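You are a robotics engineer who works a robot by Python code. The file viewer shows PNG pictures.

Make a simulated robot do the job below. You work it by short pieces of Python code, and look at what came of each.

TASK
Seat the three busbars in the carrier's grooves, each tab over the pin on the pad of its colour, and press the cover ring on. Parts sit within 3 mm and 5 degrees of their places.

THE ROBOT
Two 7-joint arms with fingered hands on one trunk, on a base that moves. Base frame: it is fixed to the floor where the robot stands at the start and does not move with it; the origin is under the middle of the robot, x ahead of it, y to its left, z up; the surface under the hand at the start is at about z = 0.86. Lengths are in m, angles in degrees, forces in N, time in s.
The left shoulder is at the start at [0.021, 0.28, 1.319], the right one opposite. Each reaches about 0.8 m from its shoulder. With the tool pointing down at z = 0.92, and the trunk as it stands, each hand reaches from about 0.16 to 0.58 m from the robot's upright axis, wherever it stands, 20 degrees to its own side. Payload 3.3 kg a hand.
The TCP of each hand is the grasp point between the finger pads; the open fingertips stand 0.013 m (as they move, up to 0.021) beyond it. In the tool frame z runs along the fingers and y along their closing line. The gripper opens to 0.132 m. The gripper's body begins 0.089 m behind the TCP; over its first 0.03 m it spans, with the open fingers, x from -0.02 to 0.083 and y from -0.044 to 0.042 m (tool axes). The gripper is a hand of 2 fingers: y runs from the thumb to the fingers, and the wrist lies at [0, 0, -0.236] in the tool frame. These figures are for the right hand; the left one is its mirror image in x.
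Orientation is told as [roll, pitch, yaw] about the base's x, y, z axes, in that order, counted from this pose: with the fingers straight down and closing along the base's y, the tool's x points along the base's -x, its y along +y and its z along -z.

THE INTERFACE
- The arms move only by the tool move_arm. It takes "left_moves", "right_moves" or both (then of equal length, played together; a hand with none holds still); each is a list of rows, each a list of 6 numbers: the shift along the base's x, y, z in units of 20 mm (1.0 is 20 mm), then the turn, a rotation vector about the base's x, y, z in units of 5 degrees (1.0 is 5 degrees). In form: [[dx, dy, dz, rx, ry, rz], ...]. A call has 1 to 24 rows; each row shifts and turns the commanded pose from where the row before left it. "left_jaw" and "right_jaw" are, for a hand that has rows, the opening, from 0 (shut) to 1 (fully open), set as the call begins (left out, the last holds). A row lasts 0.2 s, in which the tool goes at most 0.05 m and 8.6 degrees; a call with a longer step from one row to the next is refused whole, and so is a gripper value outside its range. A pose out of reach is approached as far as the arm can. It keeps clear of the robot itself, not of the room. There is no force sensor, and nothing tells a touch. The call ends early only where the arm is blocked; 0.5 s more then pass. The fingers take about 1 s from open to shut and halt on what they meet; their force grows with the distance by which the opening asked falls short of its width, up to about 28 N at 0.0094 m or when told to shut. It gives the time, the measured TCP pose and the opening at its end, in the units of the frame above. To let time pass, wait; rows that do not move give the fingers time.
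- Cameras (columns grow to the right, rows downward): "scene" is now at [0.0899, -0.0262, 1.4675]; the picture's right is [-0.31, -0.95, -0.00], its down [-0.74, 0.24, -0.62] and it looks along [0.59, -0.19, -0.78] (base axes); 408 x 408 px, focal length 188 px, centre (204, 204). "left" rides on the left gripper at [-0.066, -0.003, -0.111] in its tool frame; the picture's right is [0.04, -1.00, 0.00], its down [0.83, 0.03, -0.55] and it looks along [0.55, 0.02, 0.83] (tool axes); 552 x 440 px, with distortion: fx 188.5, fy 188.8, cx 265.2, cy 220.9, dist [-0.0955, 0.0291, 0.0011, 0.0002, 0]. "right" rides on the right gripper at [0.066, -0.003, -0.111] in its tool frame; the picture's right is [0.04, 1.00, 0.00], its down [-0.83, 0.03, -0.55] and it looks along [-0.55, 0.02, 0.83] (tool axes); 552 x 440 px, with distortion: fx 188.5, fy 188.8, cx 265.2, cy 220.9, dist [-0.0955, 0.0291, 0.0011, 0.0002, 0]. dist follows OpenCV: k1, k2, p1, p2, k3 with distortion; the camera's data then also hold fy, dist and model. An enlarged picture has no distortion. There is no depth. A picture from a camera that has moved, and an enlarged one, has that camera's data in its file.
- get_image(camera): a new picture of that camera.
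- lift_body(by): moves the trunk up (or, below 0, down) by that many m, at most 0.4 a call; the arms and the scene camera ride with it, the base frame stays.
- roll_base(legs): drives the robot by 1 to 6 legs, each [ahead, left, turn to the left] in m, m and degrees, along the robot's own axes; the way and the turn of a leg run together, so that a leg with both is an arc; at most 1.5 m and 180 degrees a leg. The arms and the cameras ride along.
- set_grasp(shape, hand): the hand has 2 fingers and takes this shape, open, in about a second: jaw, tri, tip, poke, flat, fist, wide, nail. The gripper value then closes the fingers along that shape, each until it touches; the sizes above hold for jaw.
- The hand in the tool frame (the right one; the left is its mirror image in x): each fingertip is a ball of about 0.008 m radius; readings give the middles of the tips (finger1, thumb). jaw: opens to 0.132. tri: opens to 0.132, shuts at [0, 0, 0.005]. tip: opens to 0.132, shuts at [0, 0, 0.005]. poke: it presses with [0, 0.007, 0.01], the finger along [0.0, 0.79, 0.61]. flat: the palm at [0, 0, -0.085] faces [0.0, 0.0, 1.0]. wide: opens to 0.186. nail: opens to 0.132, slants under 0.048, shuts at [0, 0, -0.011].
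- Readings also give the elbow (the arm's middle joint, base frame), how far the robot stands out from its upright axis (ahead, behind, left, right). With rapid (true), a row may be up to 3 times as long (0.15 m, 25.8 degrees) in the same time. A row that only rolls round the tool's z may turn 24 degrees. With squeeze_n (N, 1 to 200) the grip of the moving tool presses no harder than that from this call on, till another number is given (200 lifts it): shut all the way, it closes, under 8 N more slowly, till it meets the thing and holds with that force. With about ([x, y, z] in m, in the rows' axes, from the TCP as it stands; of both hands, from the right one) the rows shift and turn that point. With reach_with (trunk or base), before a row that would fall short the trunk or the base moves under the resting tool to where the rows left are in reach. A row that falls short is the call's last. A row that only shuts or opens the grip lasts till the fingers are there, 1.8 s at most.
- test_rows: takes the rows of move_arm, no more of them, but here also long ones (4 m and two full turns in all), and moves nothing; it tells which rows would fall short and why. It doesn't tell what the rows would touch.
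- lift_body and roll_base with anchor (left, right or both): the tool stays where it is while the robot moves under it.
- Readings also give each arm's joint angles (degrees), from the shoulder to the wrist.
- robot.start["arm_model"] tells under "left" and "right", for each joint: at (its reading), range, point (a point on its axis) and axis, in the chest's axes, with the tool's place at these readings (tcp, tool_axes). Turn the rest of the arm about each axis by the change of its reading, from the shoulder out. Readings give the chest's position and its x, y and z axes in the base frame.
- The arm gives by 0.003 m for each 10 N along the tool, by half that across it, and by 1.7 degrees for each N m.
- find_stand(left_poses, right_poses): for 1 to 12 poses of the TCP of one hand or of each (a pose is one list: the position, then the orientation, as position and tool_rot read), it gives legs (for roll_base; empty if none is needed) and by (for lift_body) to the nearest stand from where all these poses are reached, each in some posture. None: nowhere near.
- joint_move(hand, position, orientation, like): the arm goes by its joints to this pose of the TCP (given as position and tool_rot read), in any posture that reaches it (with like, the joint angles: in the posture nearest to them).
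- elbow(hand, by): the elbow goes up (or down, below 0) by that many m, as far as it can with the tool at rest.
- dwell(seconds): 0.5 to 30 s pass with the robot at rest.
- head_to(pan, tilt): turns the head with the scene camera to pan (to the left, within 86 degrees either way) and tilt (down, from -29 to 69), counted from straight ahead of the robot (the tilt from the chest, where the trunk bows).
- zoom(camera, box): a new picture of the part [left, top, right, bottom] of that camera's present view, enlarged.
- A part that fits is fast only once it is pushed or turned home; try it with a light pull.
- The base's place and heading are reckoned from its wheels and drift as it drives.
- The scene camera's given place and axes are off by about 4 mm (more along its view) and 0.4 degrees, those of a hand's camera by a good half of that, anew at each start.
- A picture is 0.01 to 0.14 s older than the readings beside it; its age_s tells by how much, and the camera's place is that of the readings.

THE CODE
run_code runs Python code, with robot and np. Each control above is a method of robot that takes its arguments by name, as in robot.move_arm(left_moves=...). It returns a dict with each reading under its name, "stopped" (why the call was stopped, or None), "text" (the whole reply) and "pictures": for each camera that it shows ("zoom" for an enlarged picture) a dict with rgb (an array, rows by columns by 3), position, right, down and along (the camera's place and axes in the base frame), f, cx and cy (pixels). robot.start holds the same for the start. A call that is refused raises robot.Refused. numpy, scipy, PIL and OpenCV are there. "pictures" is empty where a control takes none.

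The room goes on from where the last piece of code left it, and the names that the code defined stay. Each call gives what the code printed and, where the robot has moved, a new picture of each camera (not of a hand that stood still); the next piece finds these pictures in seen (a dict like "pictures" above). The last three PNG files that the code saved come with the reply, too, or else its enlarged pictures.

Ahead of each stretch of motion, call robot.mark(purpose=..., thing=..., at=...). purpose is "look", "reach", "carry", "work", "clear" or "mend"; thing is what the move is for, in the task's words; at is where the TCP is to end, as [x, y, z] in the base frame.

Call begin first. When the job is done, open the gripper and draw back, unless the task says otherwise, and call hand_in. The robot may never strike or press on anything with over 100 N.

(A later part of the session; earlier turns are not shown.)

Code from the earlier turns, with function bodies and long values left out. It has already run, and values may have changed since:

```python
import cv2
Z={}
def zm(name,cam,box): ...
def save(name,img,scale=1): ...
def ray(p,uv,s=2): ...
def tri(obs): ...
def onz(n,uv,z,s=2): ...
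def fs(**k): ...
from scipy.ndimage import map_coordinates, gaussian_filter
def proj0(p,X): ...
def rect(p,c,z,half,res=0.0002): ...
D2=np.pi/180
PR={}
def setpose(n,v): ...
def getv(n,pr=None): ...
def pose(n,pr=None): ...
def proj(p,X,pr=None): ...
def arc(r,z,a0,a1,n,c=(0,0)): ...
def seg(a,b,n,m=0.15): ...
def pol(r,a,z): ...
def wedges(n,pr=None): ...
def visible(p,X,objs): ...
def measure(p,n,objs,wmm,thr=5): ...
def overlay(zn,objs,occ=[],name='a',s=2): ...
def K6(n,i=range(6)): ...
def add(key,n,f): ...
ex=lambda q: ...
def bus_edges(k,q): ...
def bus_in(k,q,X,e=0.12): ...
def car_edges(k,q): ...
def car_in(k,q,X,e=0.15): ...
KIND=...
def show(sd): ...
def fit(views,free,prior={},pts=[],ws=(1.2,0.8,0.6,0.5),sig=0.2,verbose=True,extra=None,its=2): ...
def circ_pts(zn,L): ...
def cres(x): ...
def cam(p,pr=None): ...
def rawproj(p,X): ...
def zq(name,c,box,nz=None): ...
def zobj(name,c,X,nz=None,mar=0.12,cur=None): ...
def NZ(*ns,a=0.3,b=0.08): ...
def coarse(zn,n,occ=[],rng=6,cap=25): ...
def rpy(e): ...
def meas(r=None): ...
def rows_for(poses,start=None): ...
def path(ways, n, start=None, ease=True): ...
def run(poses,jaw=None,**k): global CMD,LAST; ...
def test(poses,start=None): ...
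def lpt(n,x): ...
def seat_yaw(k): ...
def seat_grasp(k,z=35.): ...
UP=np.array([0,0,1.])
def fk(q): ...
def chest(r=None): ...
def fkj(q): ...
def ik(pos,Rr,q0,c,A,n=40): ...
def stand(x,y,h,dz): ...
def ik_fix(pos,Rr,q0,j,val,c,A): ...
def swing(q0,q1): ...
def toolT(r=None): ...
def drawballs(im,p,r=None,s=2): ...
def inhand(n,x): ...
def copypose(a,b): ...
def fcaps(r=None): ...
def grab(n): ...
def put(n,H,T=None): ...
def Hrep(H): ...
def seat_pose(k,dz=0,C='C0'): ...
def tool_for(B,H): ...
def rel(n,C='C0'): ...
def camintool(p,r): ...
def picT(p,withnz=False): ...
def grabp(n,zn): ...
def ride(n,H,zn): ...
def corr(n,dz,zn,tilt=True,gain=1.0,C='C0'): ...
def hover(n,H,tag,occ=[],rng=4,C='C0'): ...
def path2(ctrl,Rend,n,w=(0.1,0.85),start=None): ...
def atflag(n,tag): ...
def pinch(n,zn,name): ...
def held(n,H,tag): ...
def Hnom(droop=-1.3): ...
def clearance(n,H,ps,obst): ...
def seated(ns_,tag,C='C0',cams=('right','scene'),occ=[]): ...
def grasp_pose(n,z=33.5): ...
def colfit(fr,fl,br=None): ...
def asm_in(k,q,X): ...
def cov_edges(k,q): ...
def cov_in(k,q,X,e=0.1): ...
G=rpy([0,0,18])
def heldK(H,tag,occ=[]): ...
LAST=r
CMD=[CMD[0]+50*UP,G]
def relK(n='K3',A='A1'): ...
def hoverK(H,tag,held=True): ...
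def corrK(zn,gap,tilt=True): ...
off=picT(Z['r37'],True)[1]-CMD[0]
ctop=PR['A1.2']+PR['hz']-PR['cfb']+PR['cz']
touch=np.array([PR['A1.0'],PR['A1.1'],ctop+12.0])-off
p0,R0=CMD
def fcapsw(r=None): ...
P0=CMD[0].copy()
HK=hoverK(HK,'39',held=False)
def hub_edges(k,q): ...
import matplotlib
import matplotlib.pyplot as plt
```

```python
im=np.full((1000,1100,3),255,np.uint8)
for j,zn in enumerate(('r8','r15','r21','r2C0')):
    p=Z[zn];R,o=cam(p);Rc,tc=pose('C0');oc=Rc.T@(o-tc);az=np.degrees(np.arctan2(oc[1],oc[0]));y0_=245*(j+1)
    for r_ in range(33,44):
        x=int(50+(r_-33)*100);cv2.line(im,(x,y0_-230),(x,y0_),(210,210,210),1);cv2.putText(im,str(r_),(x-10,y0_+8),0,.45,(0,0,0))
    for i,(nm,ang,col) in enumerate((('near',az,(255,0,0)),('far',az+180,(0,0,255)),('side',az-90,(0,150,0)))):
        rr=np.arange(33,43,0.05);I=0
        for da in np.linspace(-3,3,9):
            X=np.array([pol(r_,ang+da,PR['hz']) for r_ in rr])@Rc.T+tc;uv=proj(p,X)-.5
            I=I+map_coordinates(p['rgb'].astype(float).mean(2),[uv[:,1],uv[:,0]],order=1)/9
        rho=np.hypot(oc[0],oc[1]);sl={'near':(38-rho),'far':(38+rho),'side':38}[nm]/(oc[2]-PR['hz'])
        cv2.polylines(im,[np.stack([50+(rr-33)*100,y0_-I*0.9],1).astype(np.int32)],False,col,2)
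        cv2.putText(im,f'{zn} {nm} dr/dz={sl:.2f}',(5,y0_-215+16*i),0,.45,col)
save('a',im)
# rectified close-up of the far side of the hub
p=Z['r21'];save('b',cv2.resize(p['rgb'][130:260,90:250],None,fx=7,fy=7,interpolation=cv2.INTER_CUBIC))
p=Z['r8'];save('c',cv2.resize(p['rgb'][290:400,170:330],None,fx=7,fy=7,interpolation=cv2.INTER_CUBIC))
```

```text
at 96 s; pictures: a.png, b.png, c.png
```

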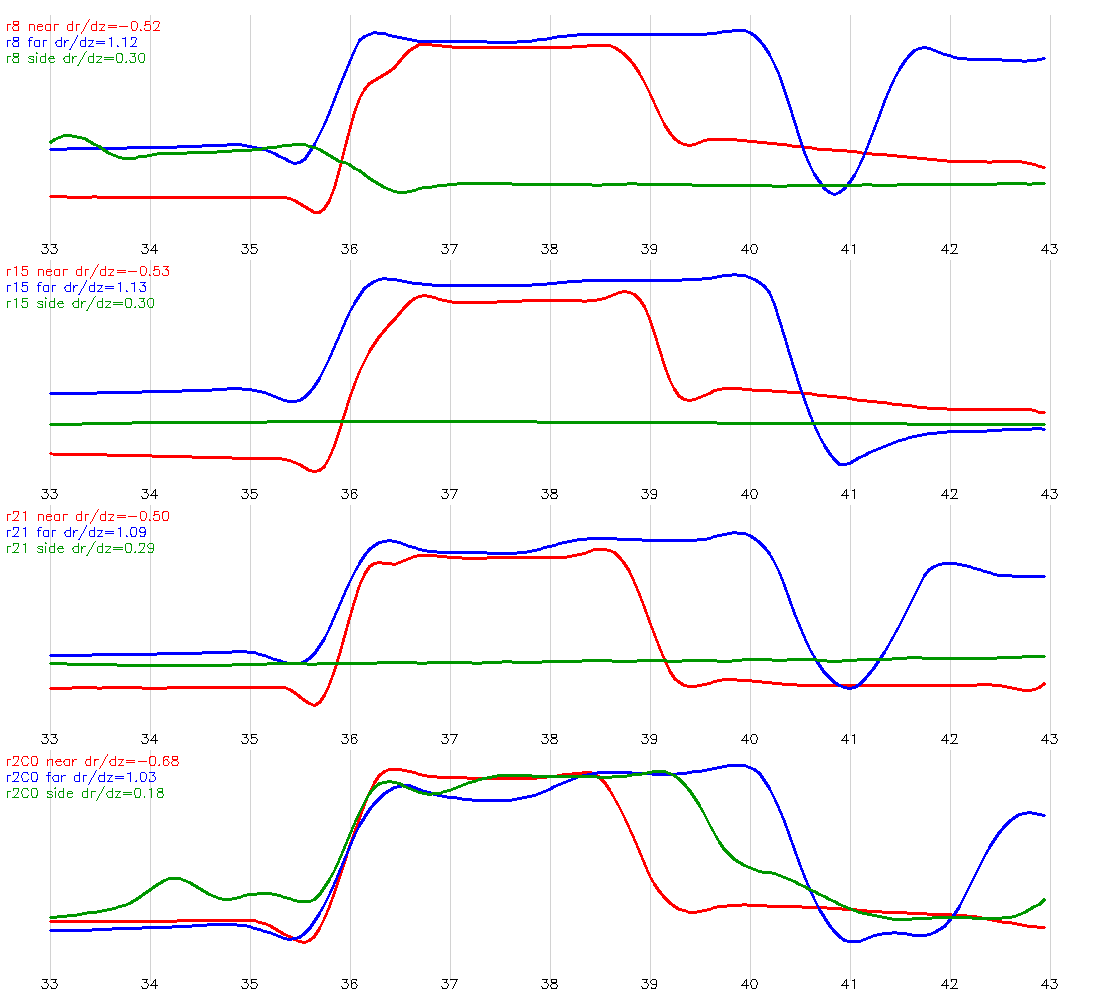

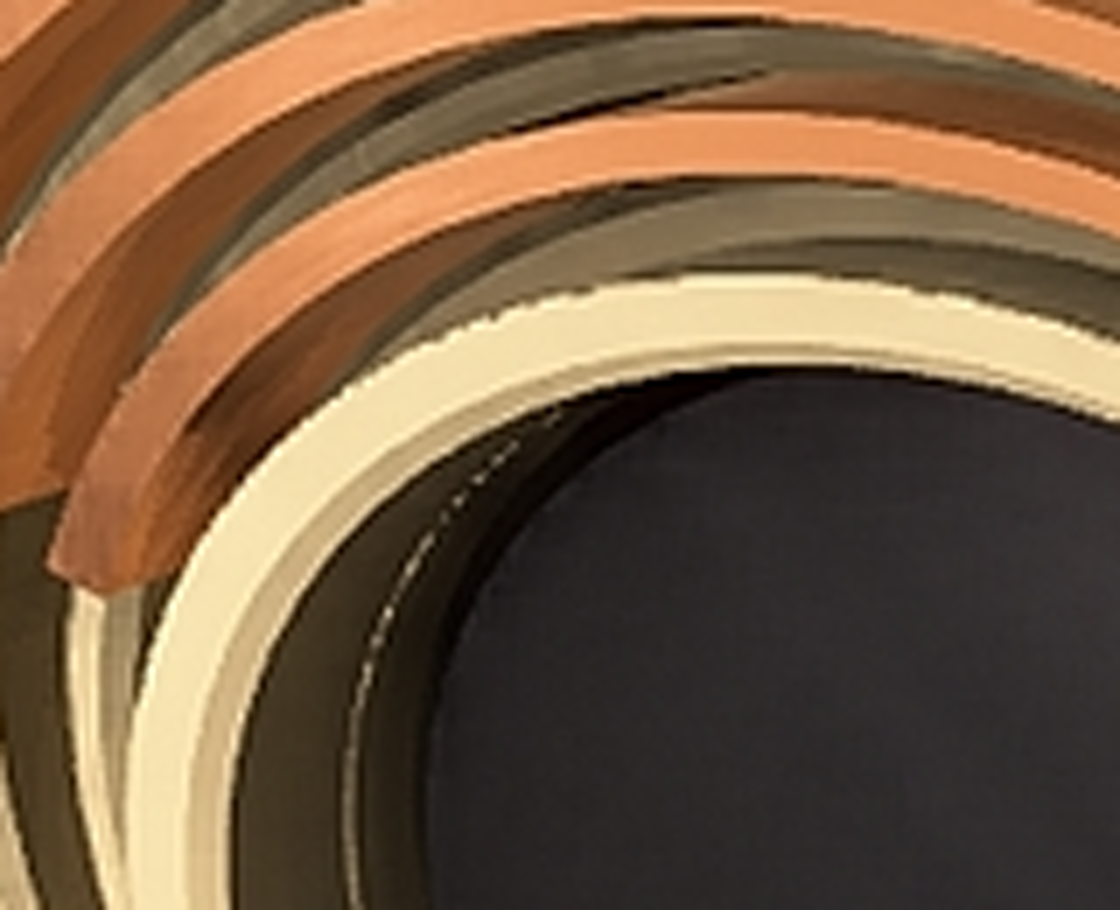

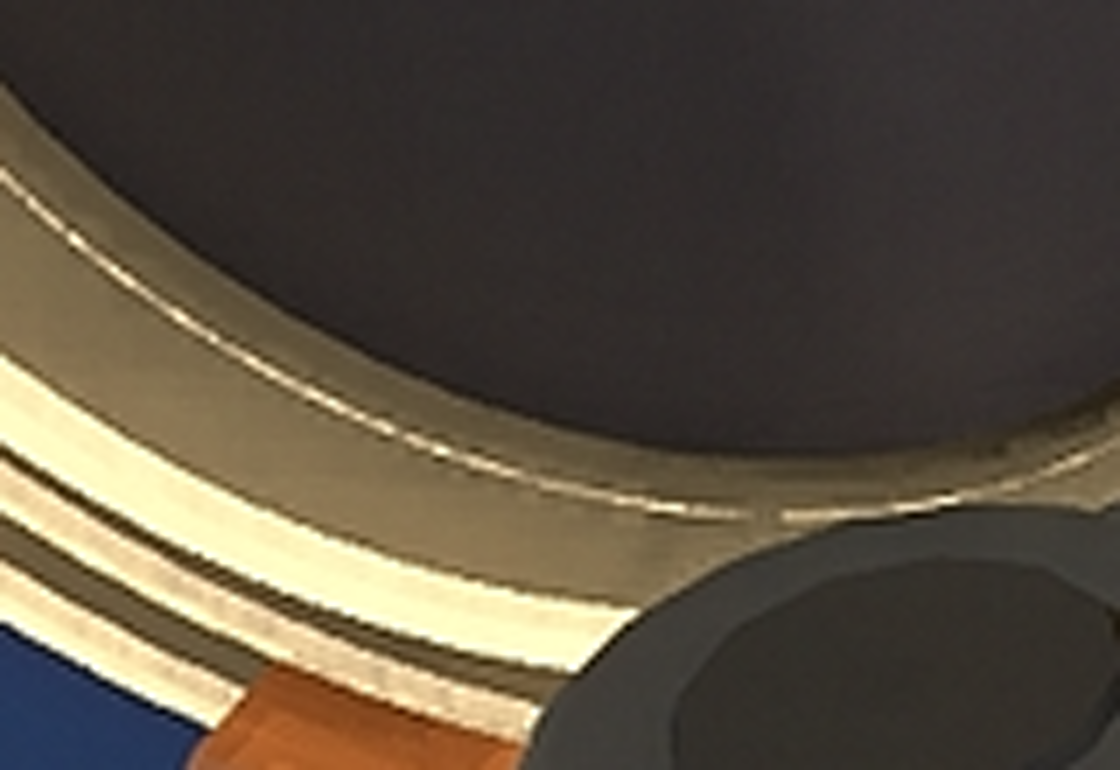

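```python
PR['hztop']=PR['hz']+0.88
r=run(path([(P0-17*UP,G)],3)+[(P0-17*UP,G)]*2)
print('force about',round((meas()[0][2]-CMD[0][2])/0.3),'N')
HK=hoverK(HK,'40',held=False)
```

```text
t 96.8 stopped None pos [ 552.2 -375.7  915.1] rot [0.3, 0.0, 18.1] err [-1.2  1.4 15.1] [0.29 0.09 0.1 ] w 0.0585 tips [[0.0002, 0.0352, 0.005], [0.0003, -0.0389, 0.0052]] J [67.6, 58.4, -102.8, 130.6, -71.9, -29.8, 93.7]
force about 50 N
r40f shift [-0.5 -1.5] 21.3; s40 shift [1. 0.] 22.9;   r40 K3 n=258 med=0.07
 cover vs carrier: xy (base axes) [0.04 0.07] flange underside over hub top 0.98 tilt deg [-0.02 -0.05]
  r40 K3 n=259 med=0.07; r40 A1 n=240 med=0.07; r40f A1 n=240 med=0.05; s40 K3 n=187 med=0.17; s40 A1 n=245 med=0.10
 cover vs carrier: xy (base axes) [0.06 0.06] flange underside over hub top 0.86 tilt deg [-0.05 -0.06]
 in hand [ 0.73 -1.18 29.58] [-0.08  0.27] tool [-2.43  2.27 13.59]
at 97 s; pictures: scene, a.png, b.png, c.png
```

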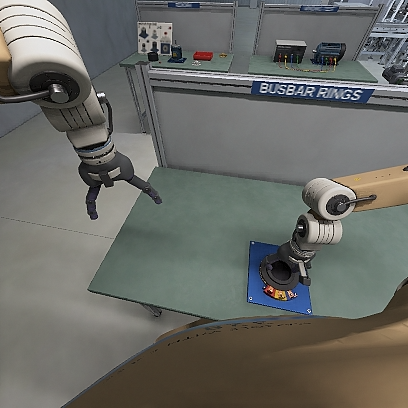

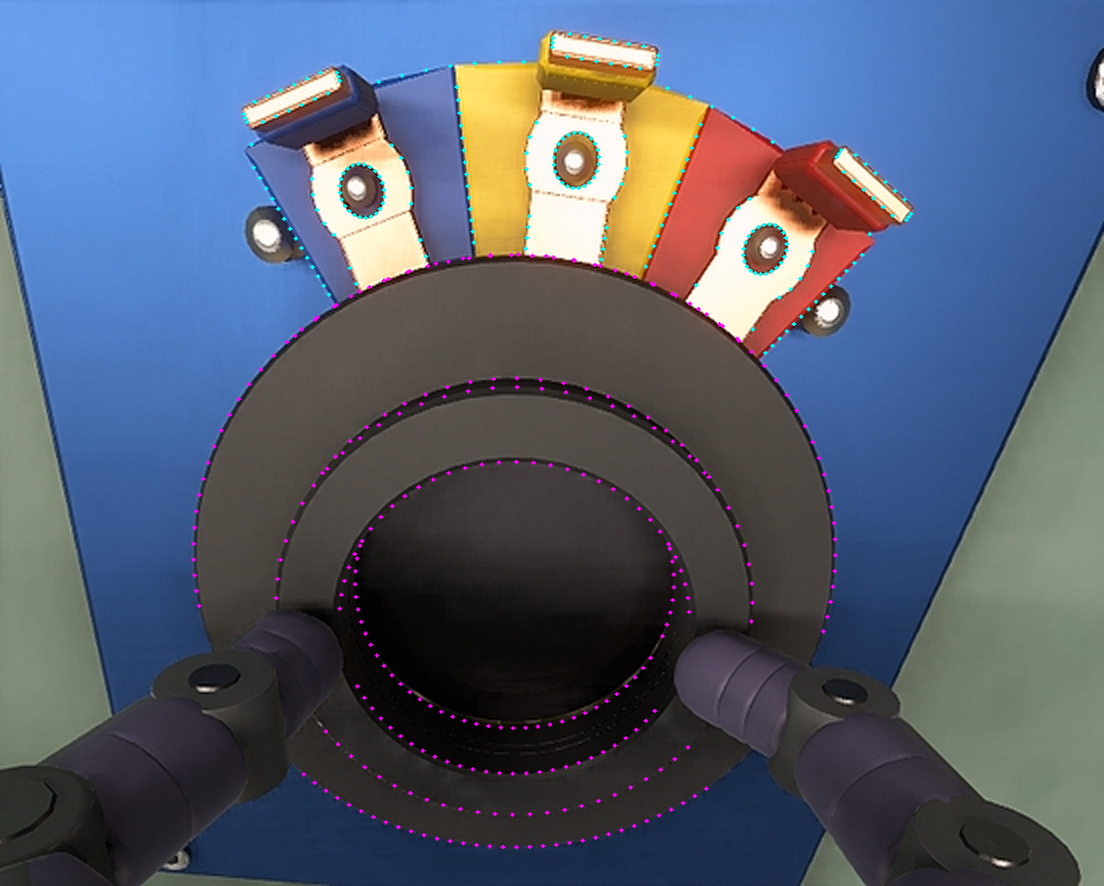

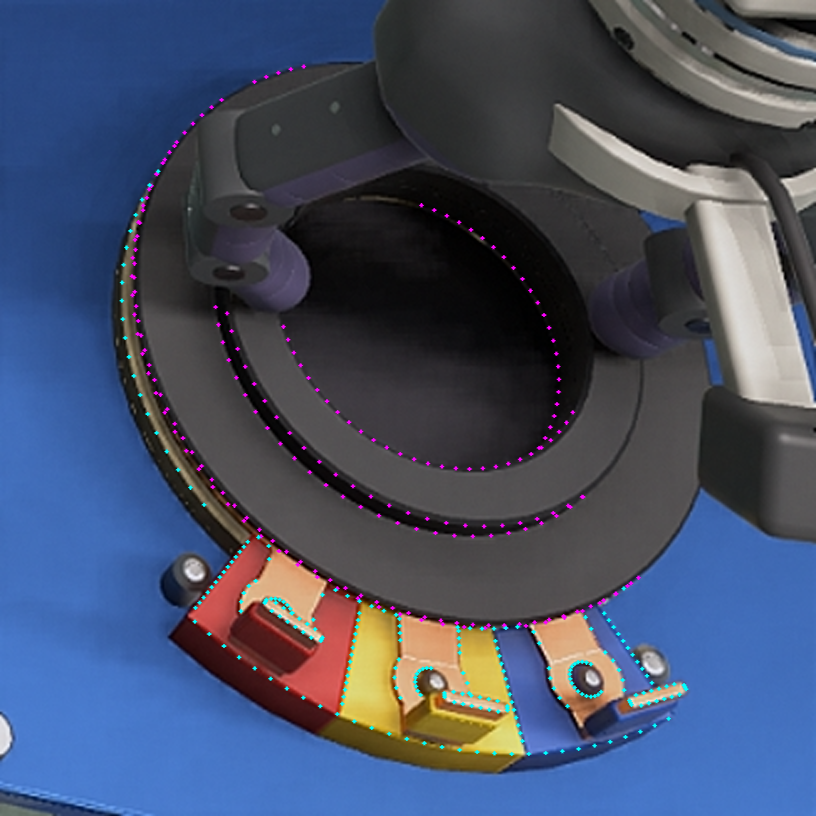

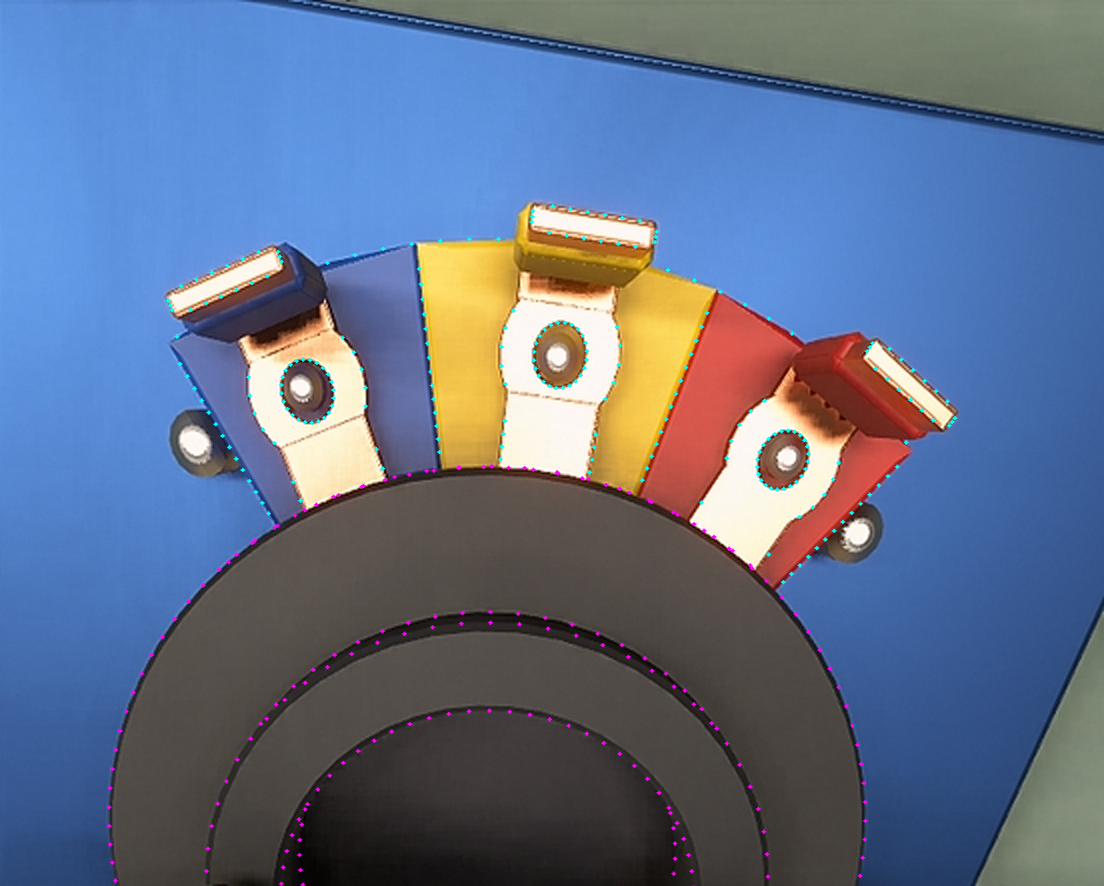

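```python
ex_=np.array([np.cos(18*D2),np.sin(18*D2),0])
r=run(path([(P0-5*UP,G)],3)+[(P0-5*UP+1.0*ex_,G),(P0-5*UP+2.0*ex_,G),(P0-5*UP+2.5*ex_,G)])
print('force about',round((meas()[0][2]-CMD[0][2])/0.3),'N')
HK=hoverK(HK,'41',held=False)
```

```text
t 98.3 stopped None pos [ 552.9 -377.   914.9] rot [0.6, 0.4, 18.4] err [-2.8 -0.7  2.9] [0.45 0.57 0.4 ] w 0.0578 tips [[0.0002, 0.0372, 0.0051], [-0.0005, -0.0378, 0.006]] J [67.7, 58.9, -102.5, 130.9, -71.9, -29.1, 93.1]
force about 10 N
r41f shift [0.8 0. ] 23.4; s41 shift [0.5 0. ] 22.8;   r41 K3 n=268 med=0.07
 cover vs carrier: xy (base axes) [0.07 0.03] flange underside over hub top 0.86 tilt deg [0.06 0.07]
  r41 K3 n=268 med=0.07; r41 A1 n=240 med=0.07; r41f A1 n=240 med=0.06; s41 K3 n=190 med=0.15; s41 A1 n=246 med=0.11
 cover vs carrier: xy (base axes) [0.09 0.05] flange underside over hub top 0.88 tilt deg [-0.05 -0.01]
 in hand [ 1.17 -0.26 30.39] [0.34 0.61] tool [-3.82  0.67  2.4 ]
at 98 s; pictures: scene, a.png, b.png, c.png
```

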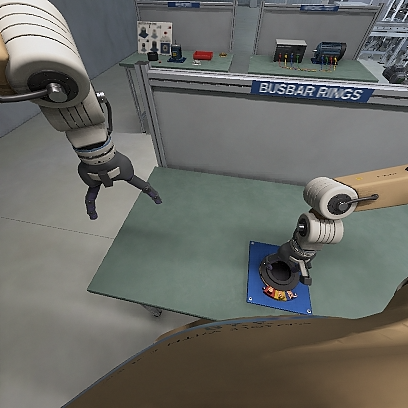

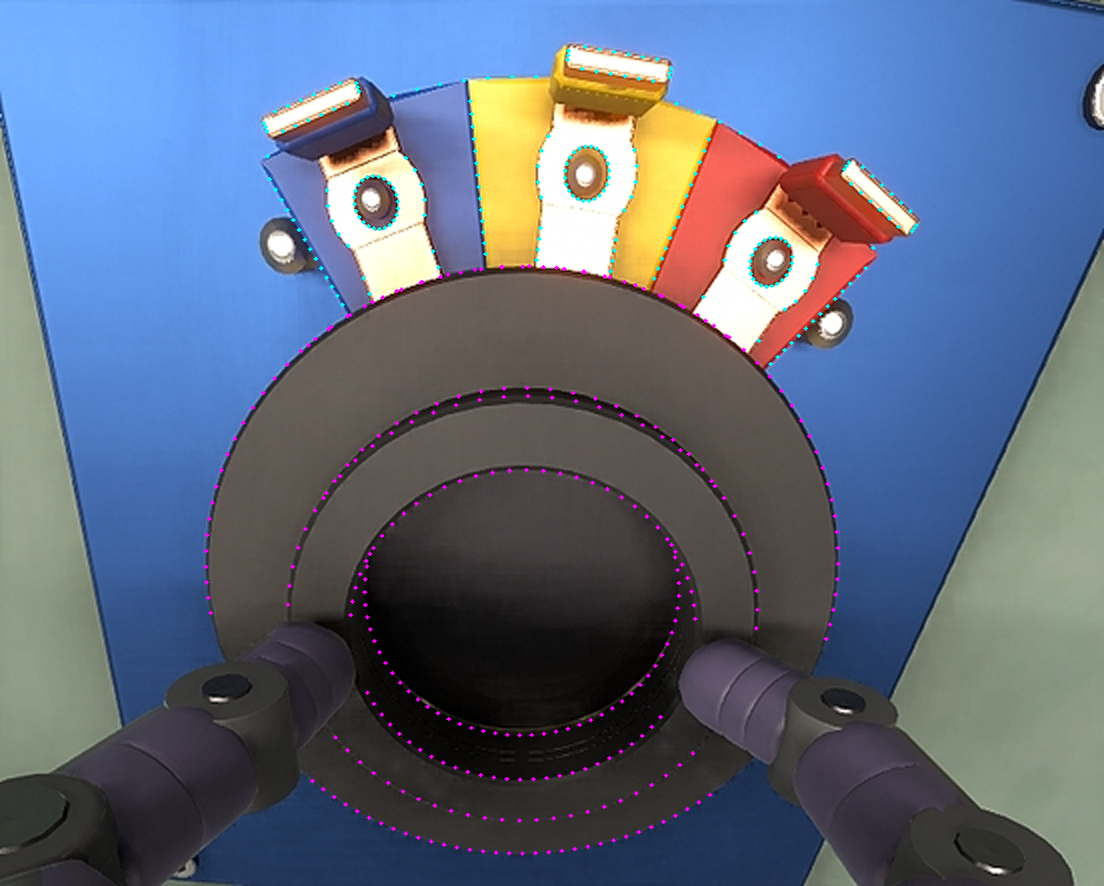

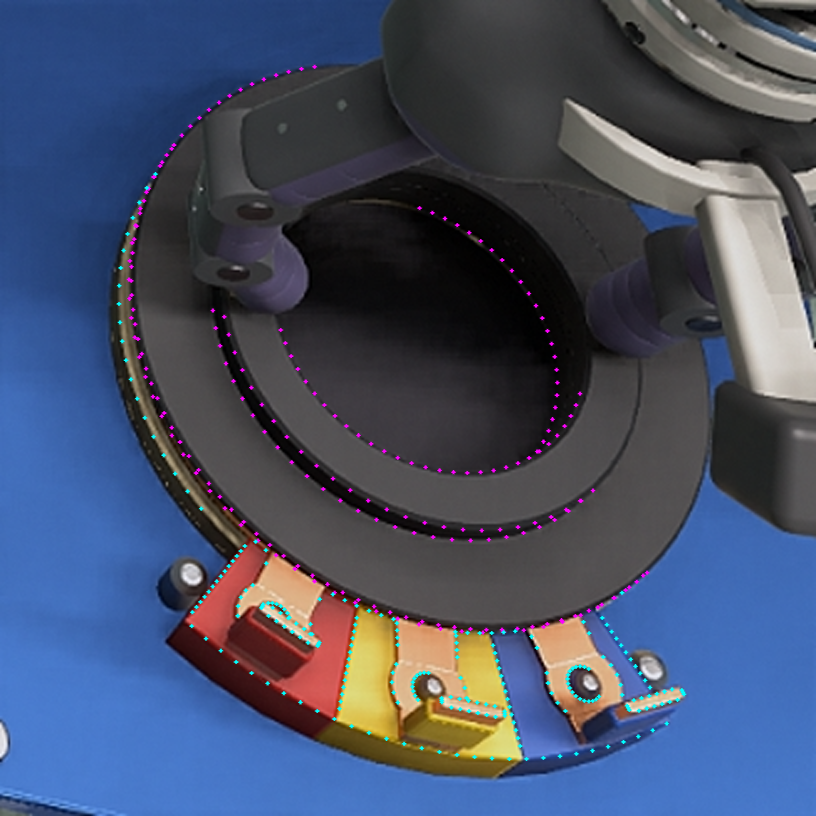

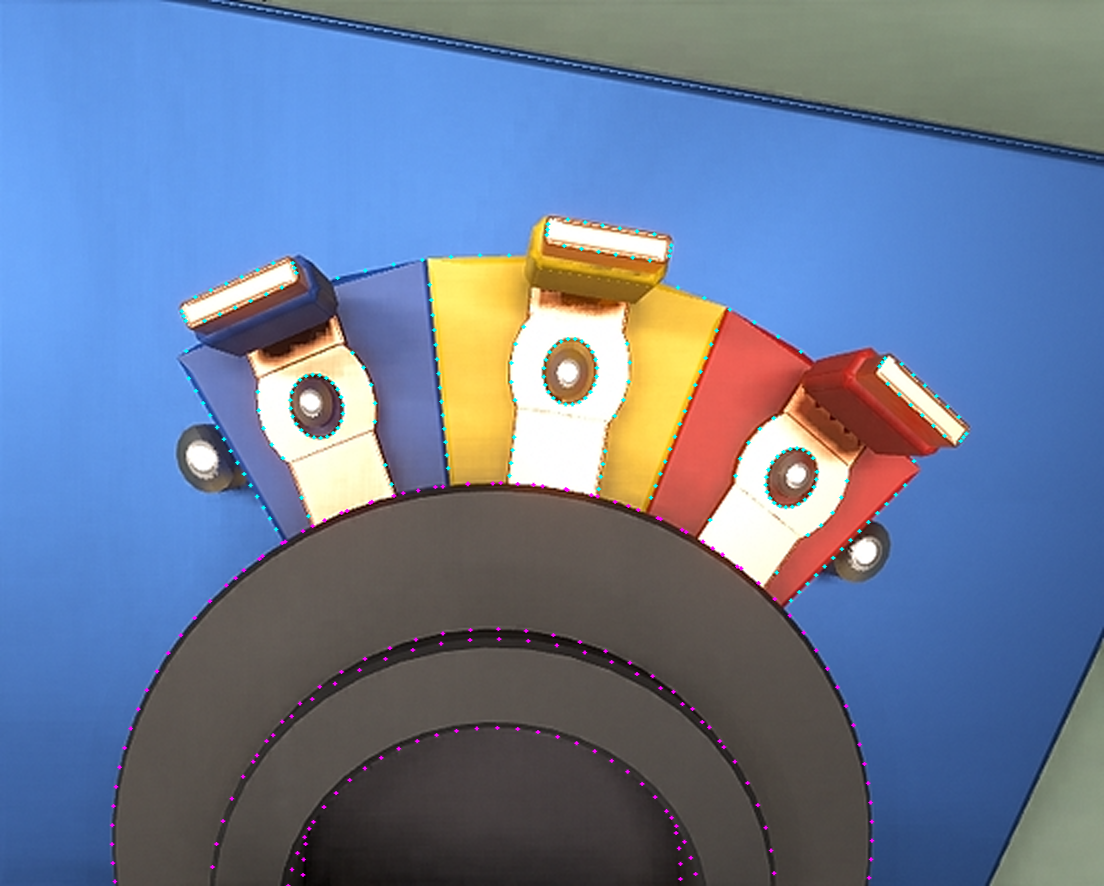

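```python
p0=CMD[0].copy();end=p0+[55,-25,95]
ps1=[(p0+1.5*UP,G),(p0+4*UP,G),(p0+10*UP,G),(p0+20*UP,G)]
ps2=path([(p0+60*UP,G),(end,G)],7,start=ps1[-1])
res=robot.test_rows(right_moves=rows_for(ps1+ps2));print(res['text'])
if res['text'].startswith('every'):
    robot.mark(purpose='clear',thing='cover ring',at=(end/1000).tolist())
    r=run(ps1);r=run(ps2,jaw=1.0)
    HK=hoverK(HK,'42',held=False)
    save('c',Z['s42']['rgb'],2)
```

```text
every row is in reach
right fingertips at the last pose, as now bent (base frame): [[0.599, -0.366, 1.002], [0.622, -0.438, 1.002]]
t 99.4 stopped None pos [ 555.  -377.2  931.1] rot [-0.2, 0.2, 18.0] err [-0.7 -0.9 -0.9] [-0.25  0.13  0.  ] w 0.0597 tips [[-0.0001, 0.0374, 0.0052], [-0.0005, -0.0378, 0.006]] J [73.6, 58.3, -105.9, 133.9, -73.6, -26.9, 97.9]
t 101.2 stopped None pos [ 610.1 -401.5 1008.4] rot [-0.1, 0.3, 18.0] err [-0.6 -0.2  1.4] [-0.19  0.25  0.  ] w 0.1308 tips [[0.0005, 0.0739, 0.0053], [0.0003, -0.0738, 0.0056]] J [98.4, 71.0, -112.6, 136.3, -77.8, -8.6, 88.9]
r42f shift [ 0.2 -0.2] 23.9; s42 shift [0.8 0. ] 22.9;   r42 K3 n=332 med=0.07
 cover vs carrier: xy (base axes) [0.17 0.02] flange underside over hub top 1.37 tilt deg [-0.03  0.01]
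  r42 K3 n=332 med=0.07; r42 A1 n=236 med=0.09; r42f A1 n=235 med=0.05; s42 K3 n=339 med=0.13; s42 A1 n=248 med=0.10
 cover vs carrier: xy (base axes) [0.09 0.05] flange underside over hub top 1.17 tilt deg [-0.07 -0.01]
 in hand [ 47.19  40.93 122.5 ] [0.39 0.11] tool [-1.82  1.07 -0.54]
at 101 s; pictures: scene, right, a.png, b.png, c.png
```

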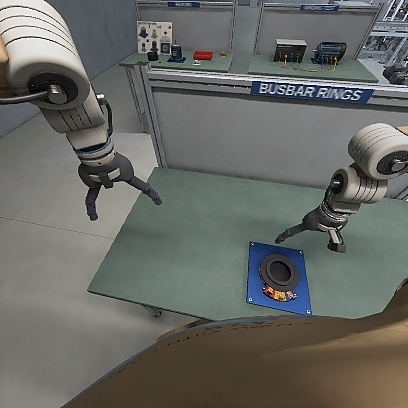

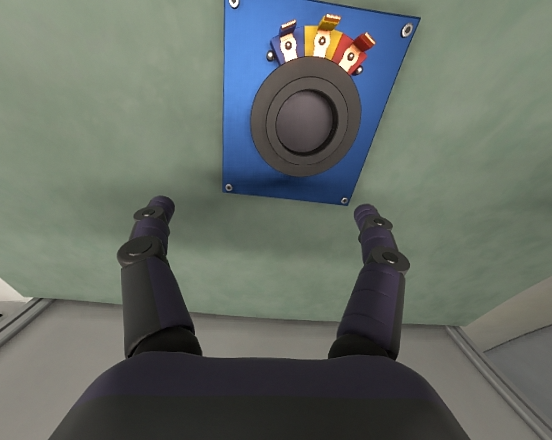

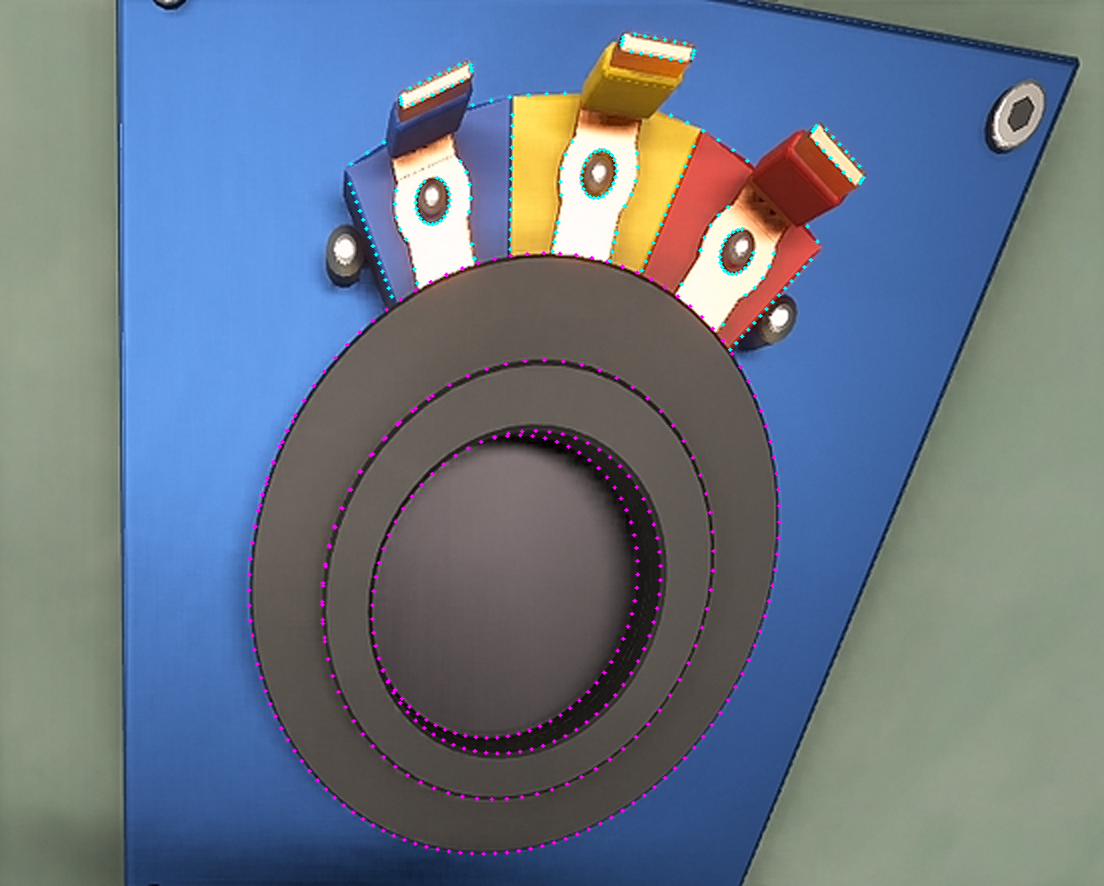

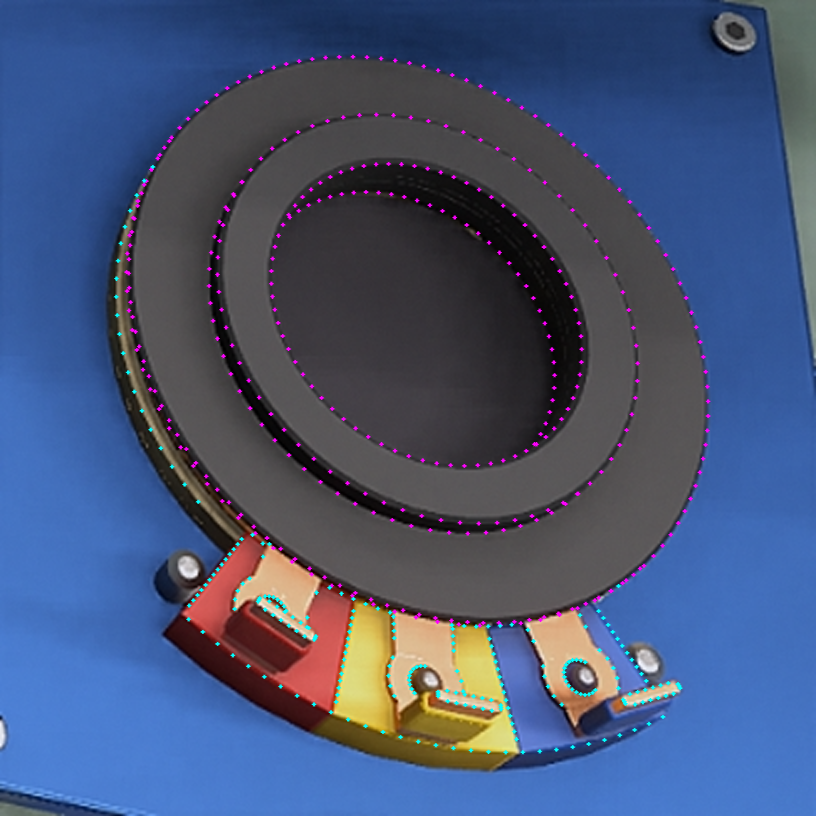

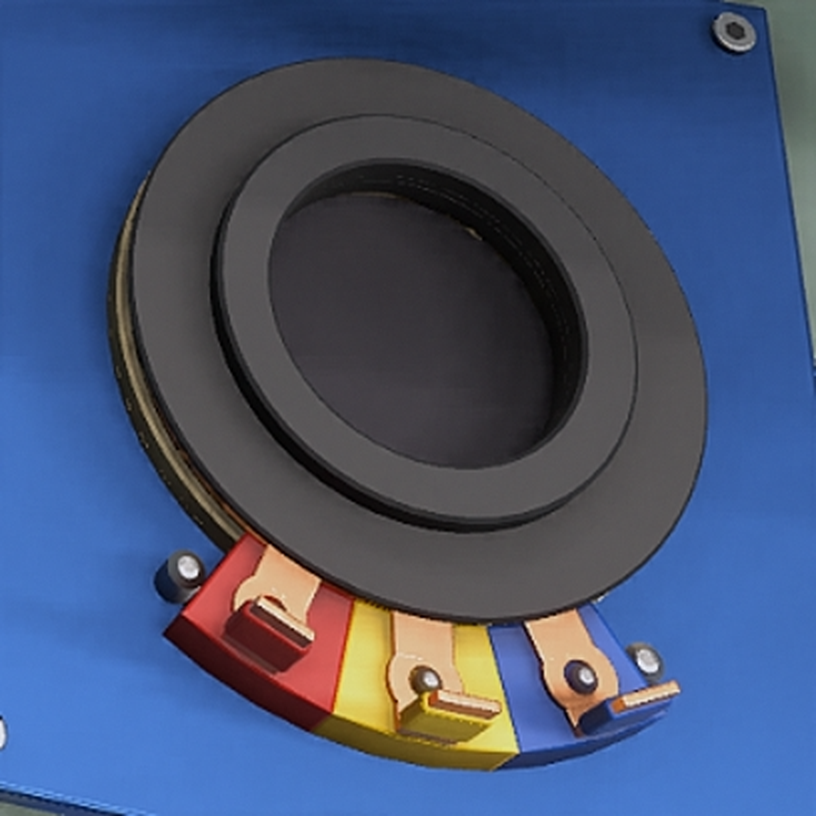

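Request:
hand_in()

```text
Handed in.
```

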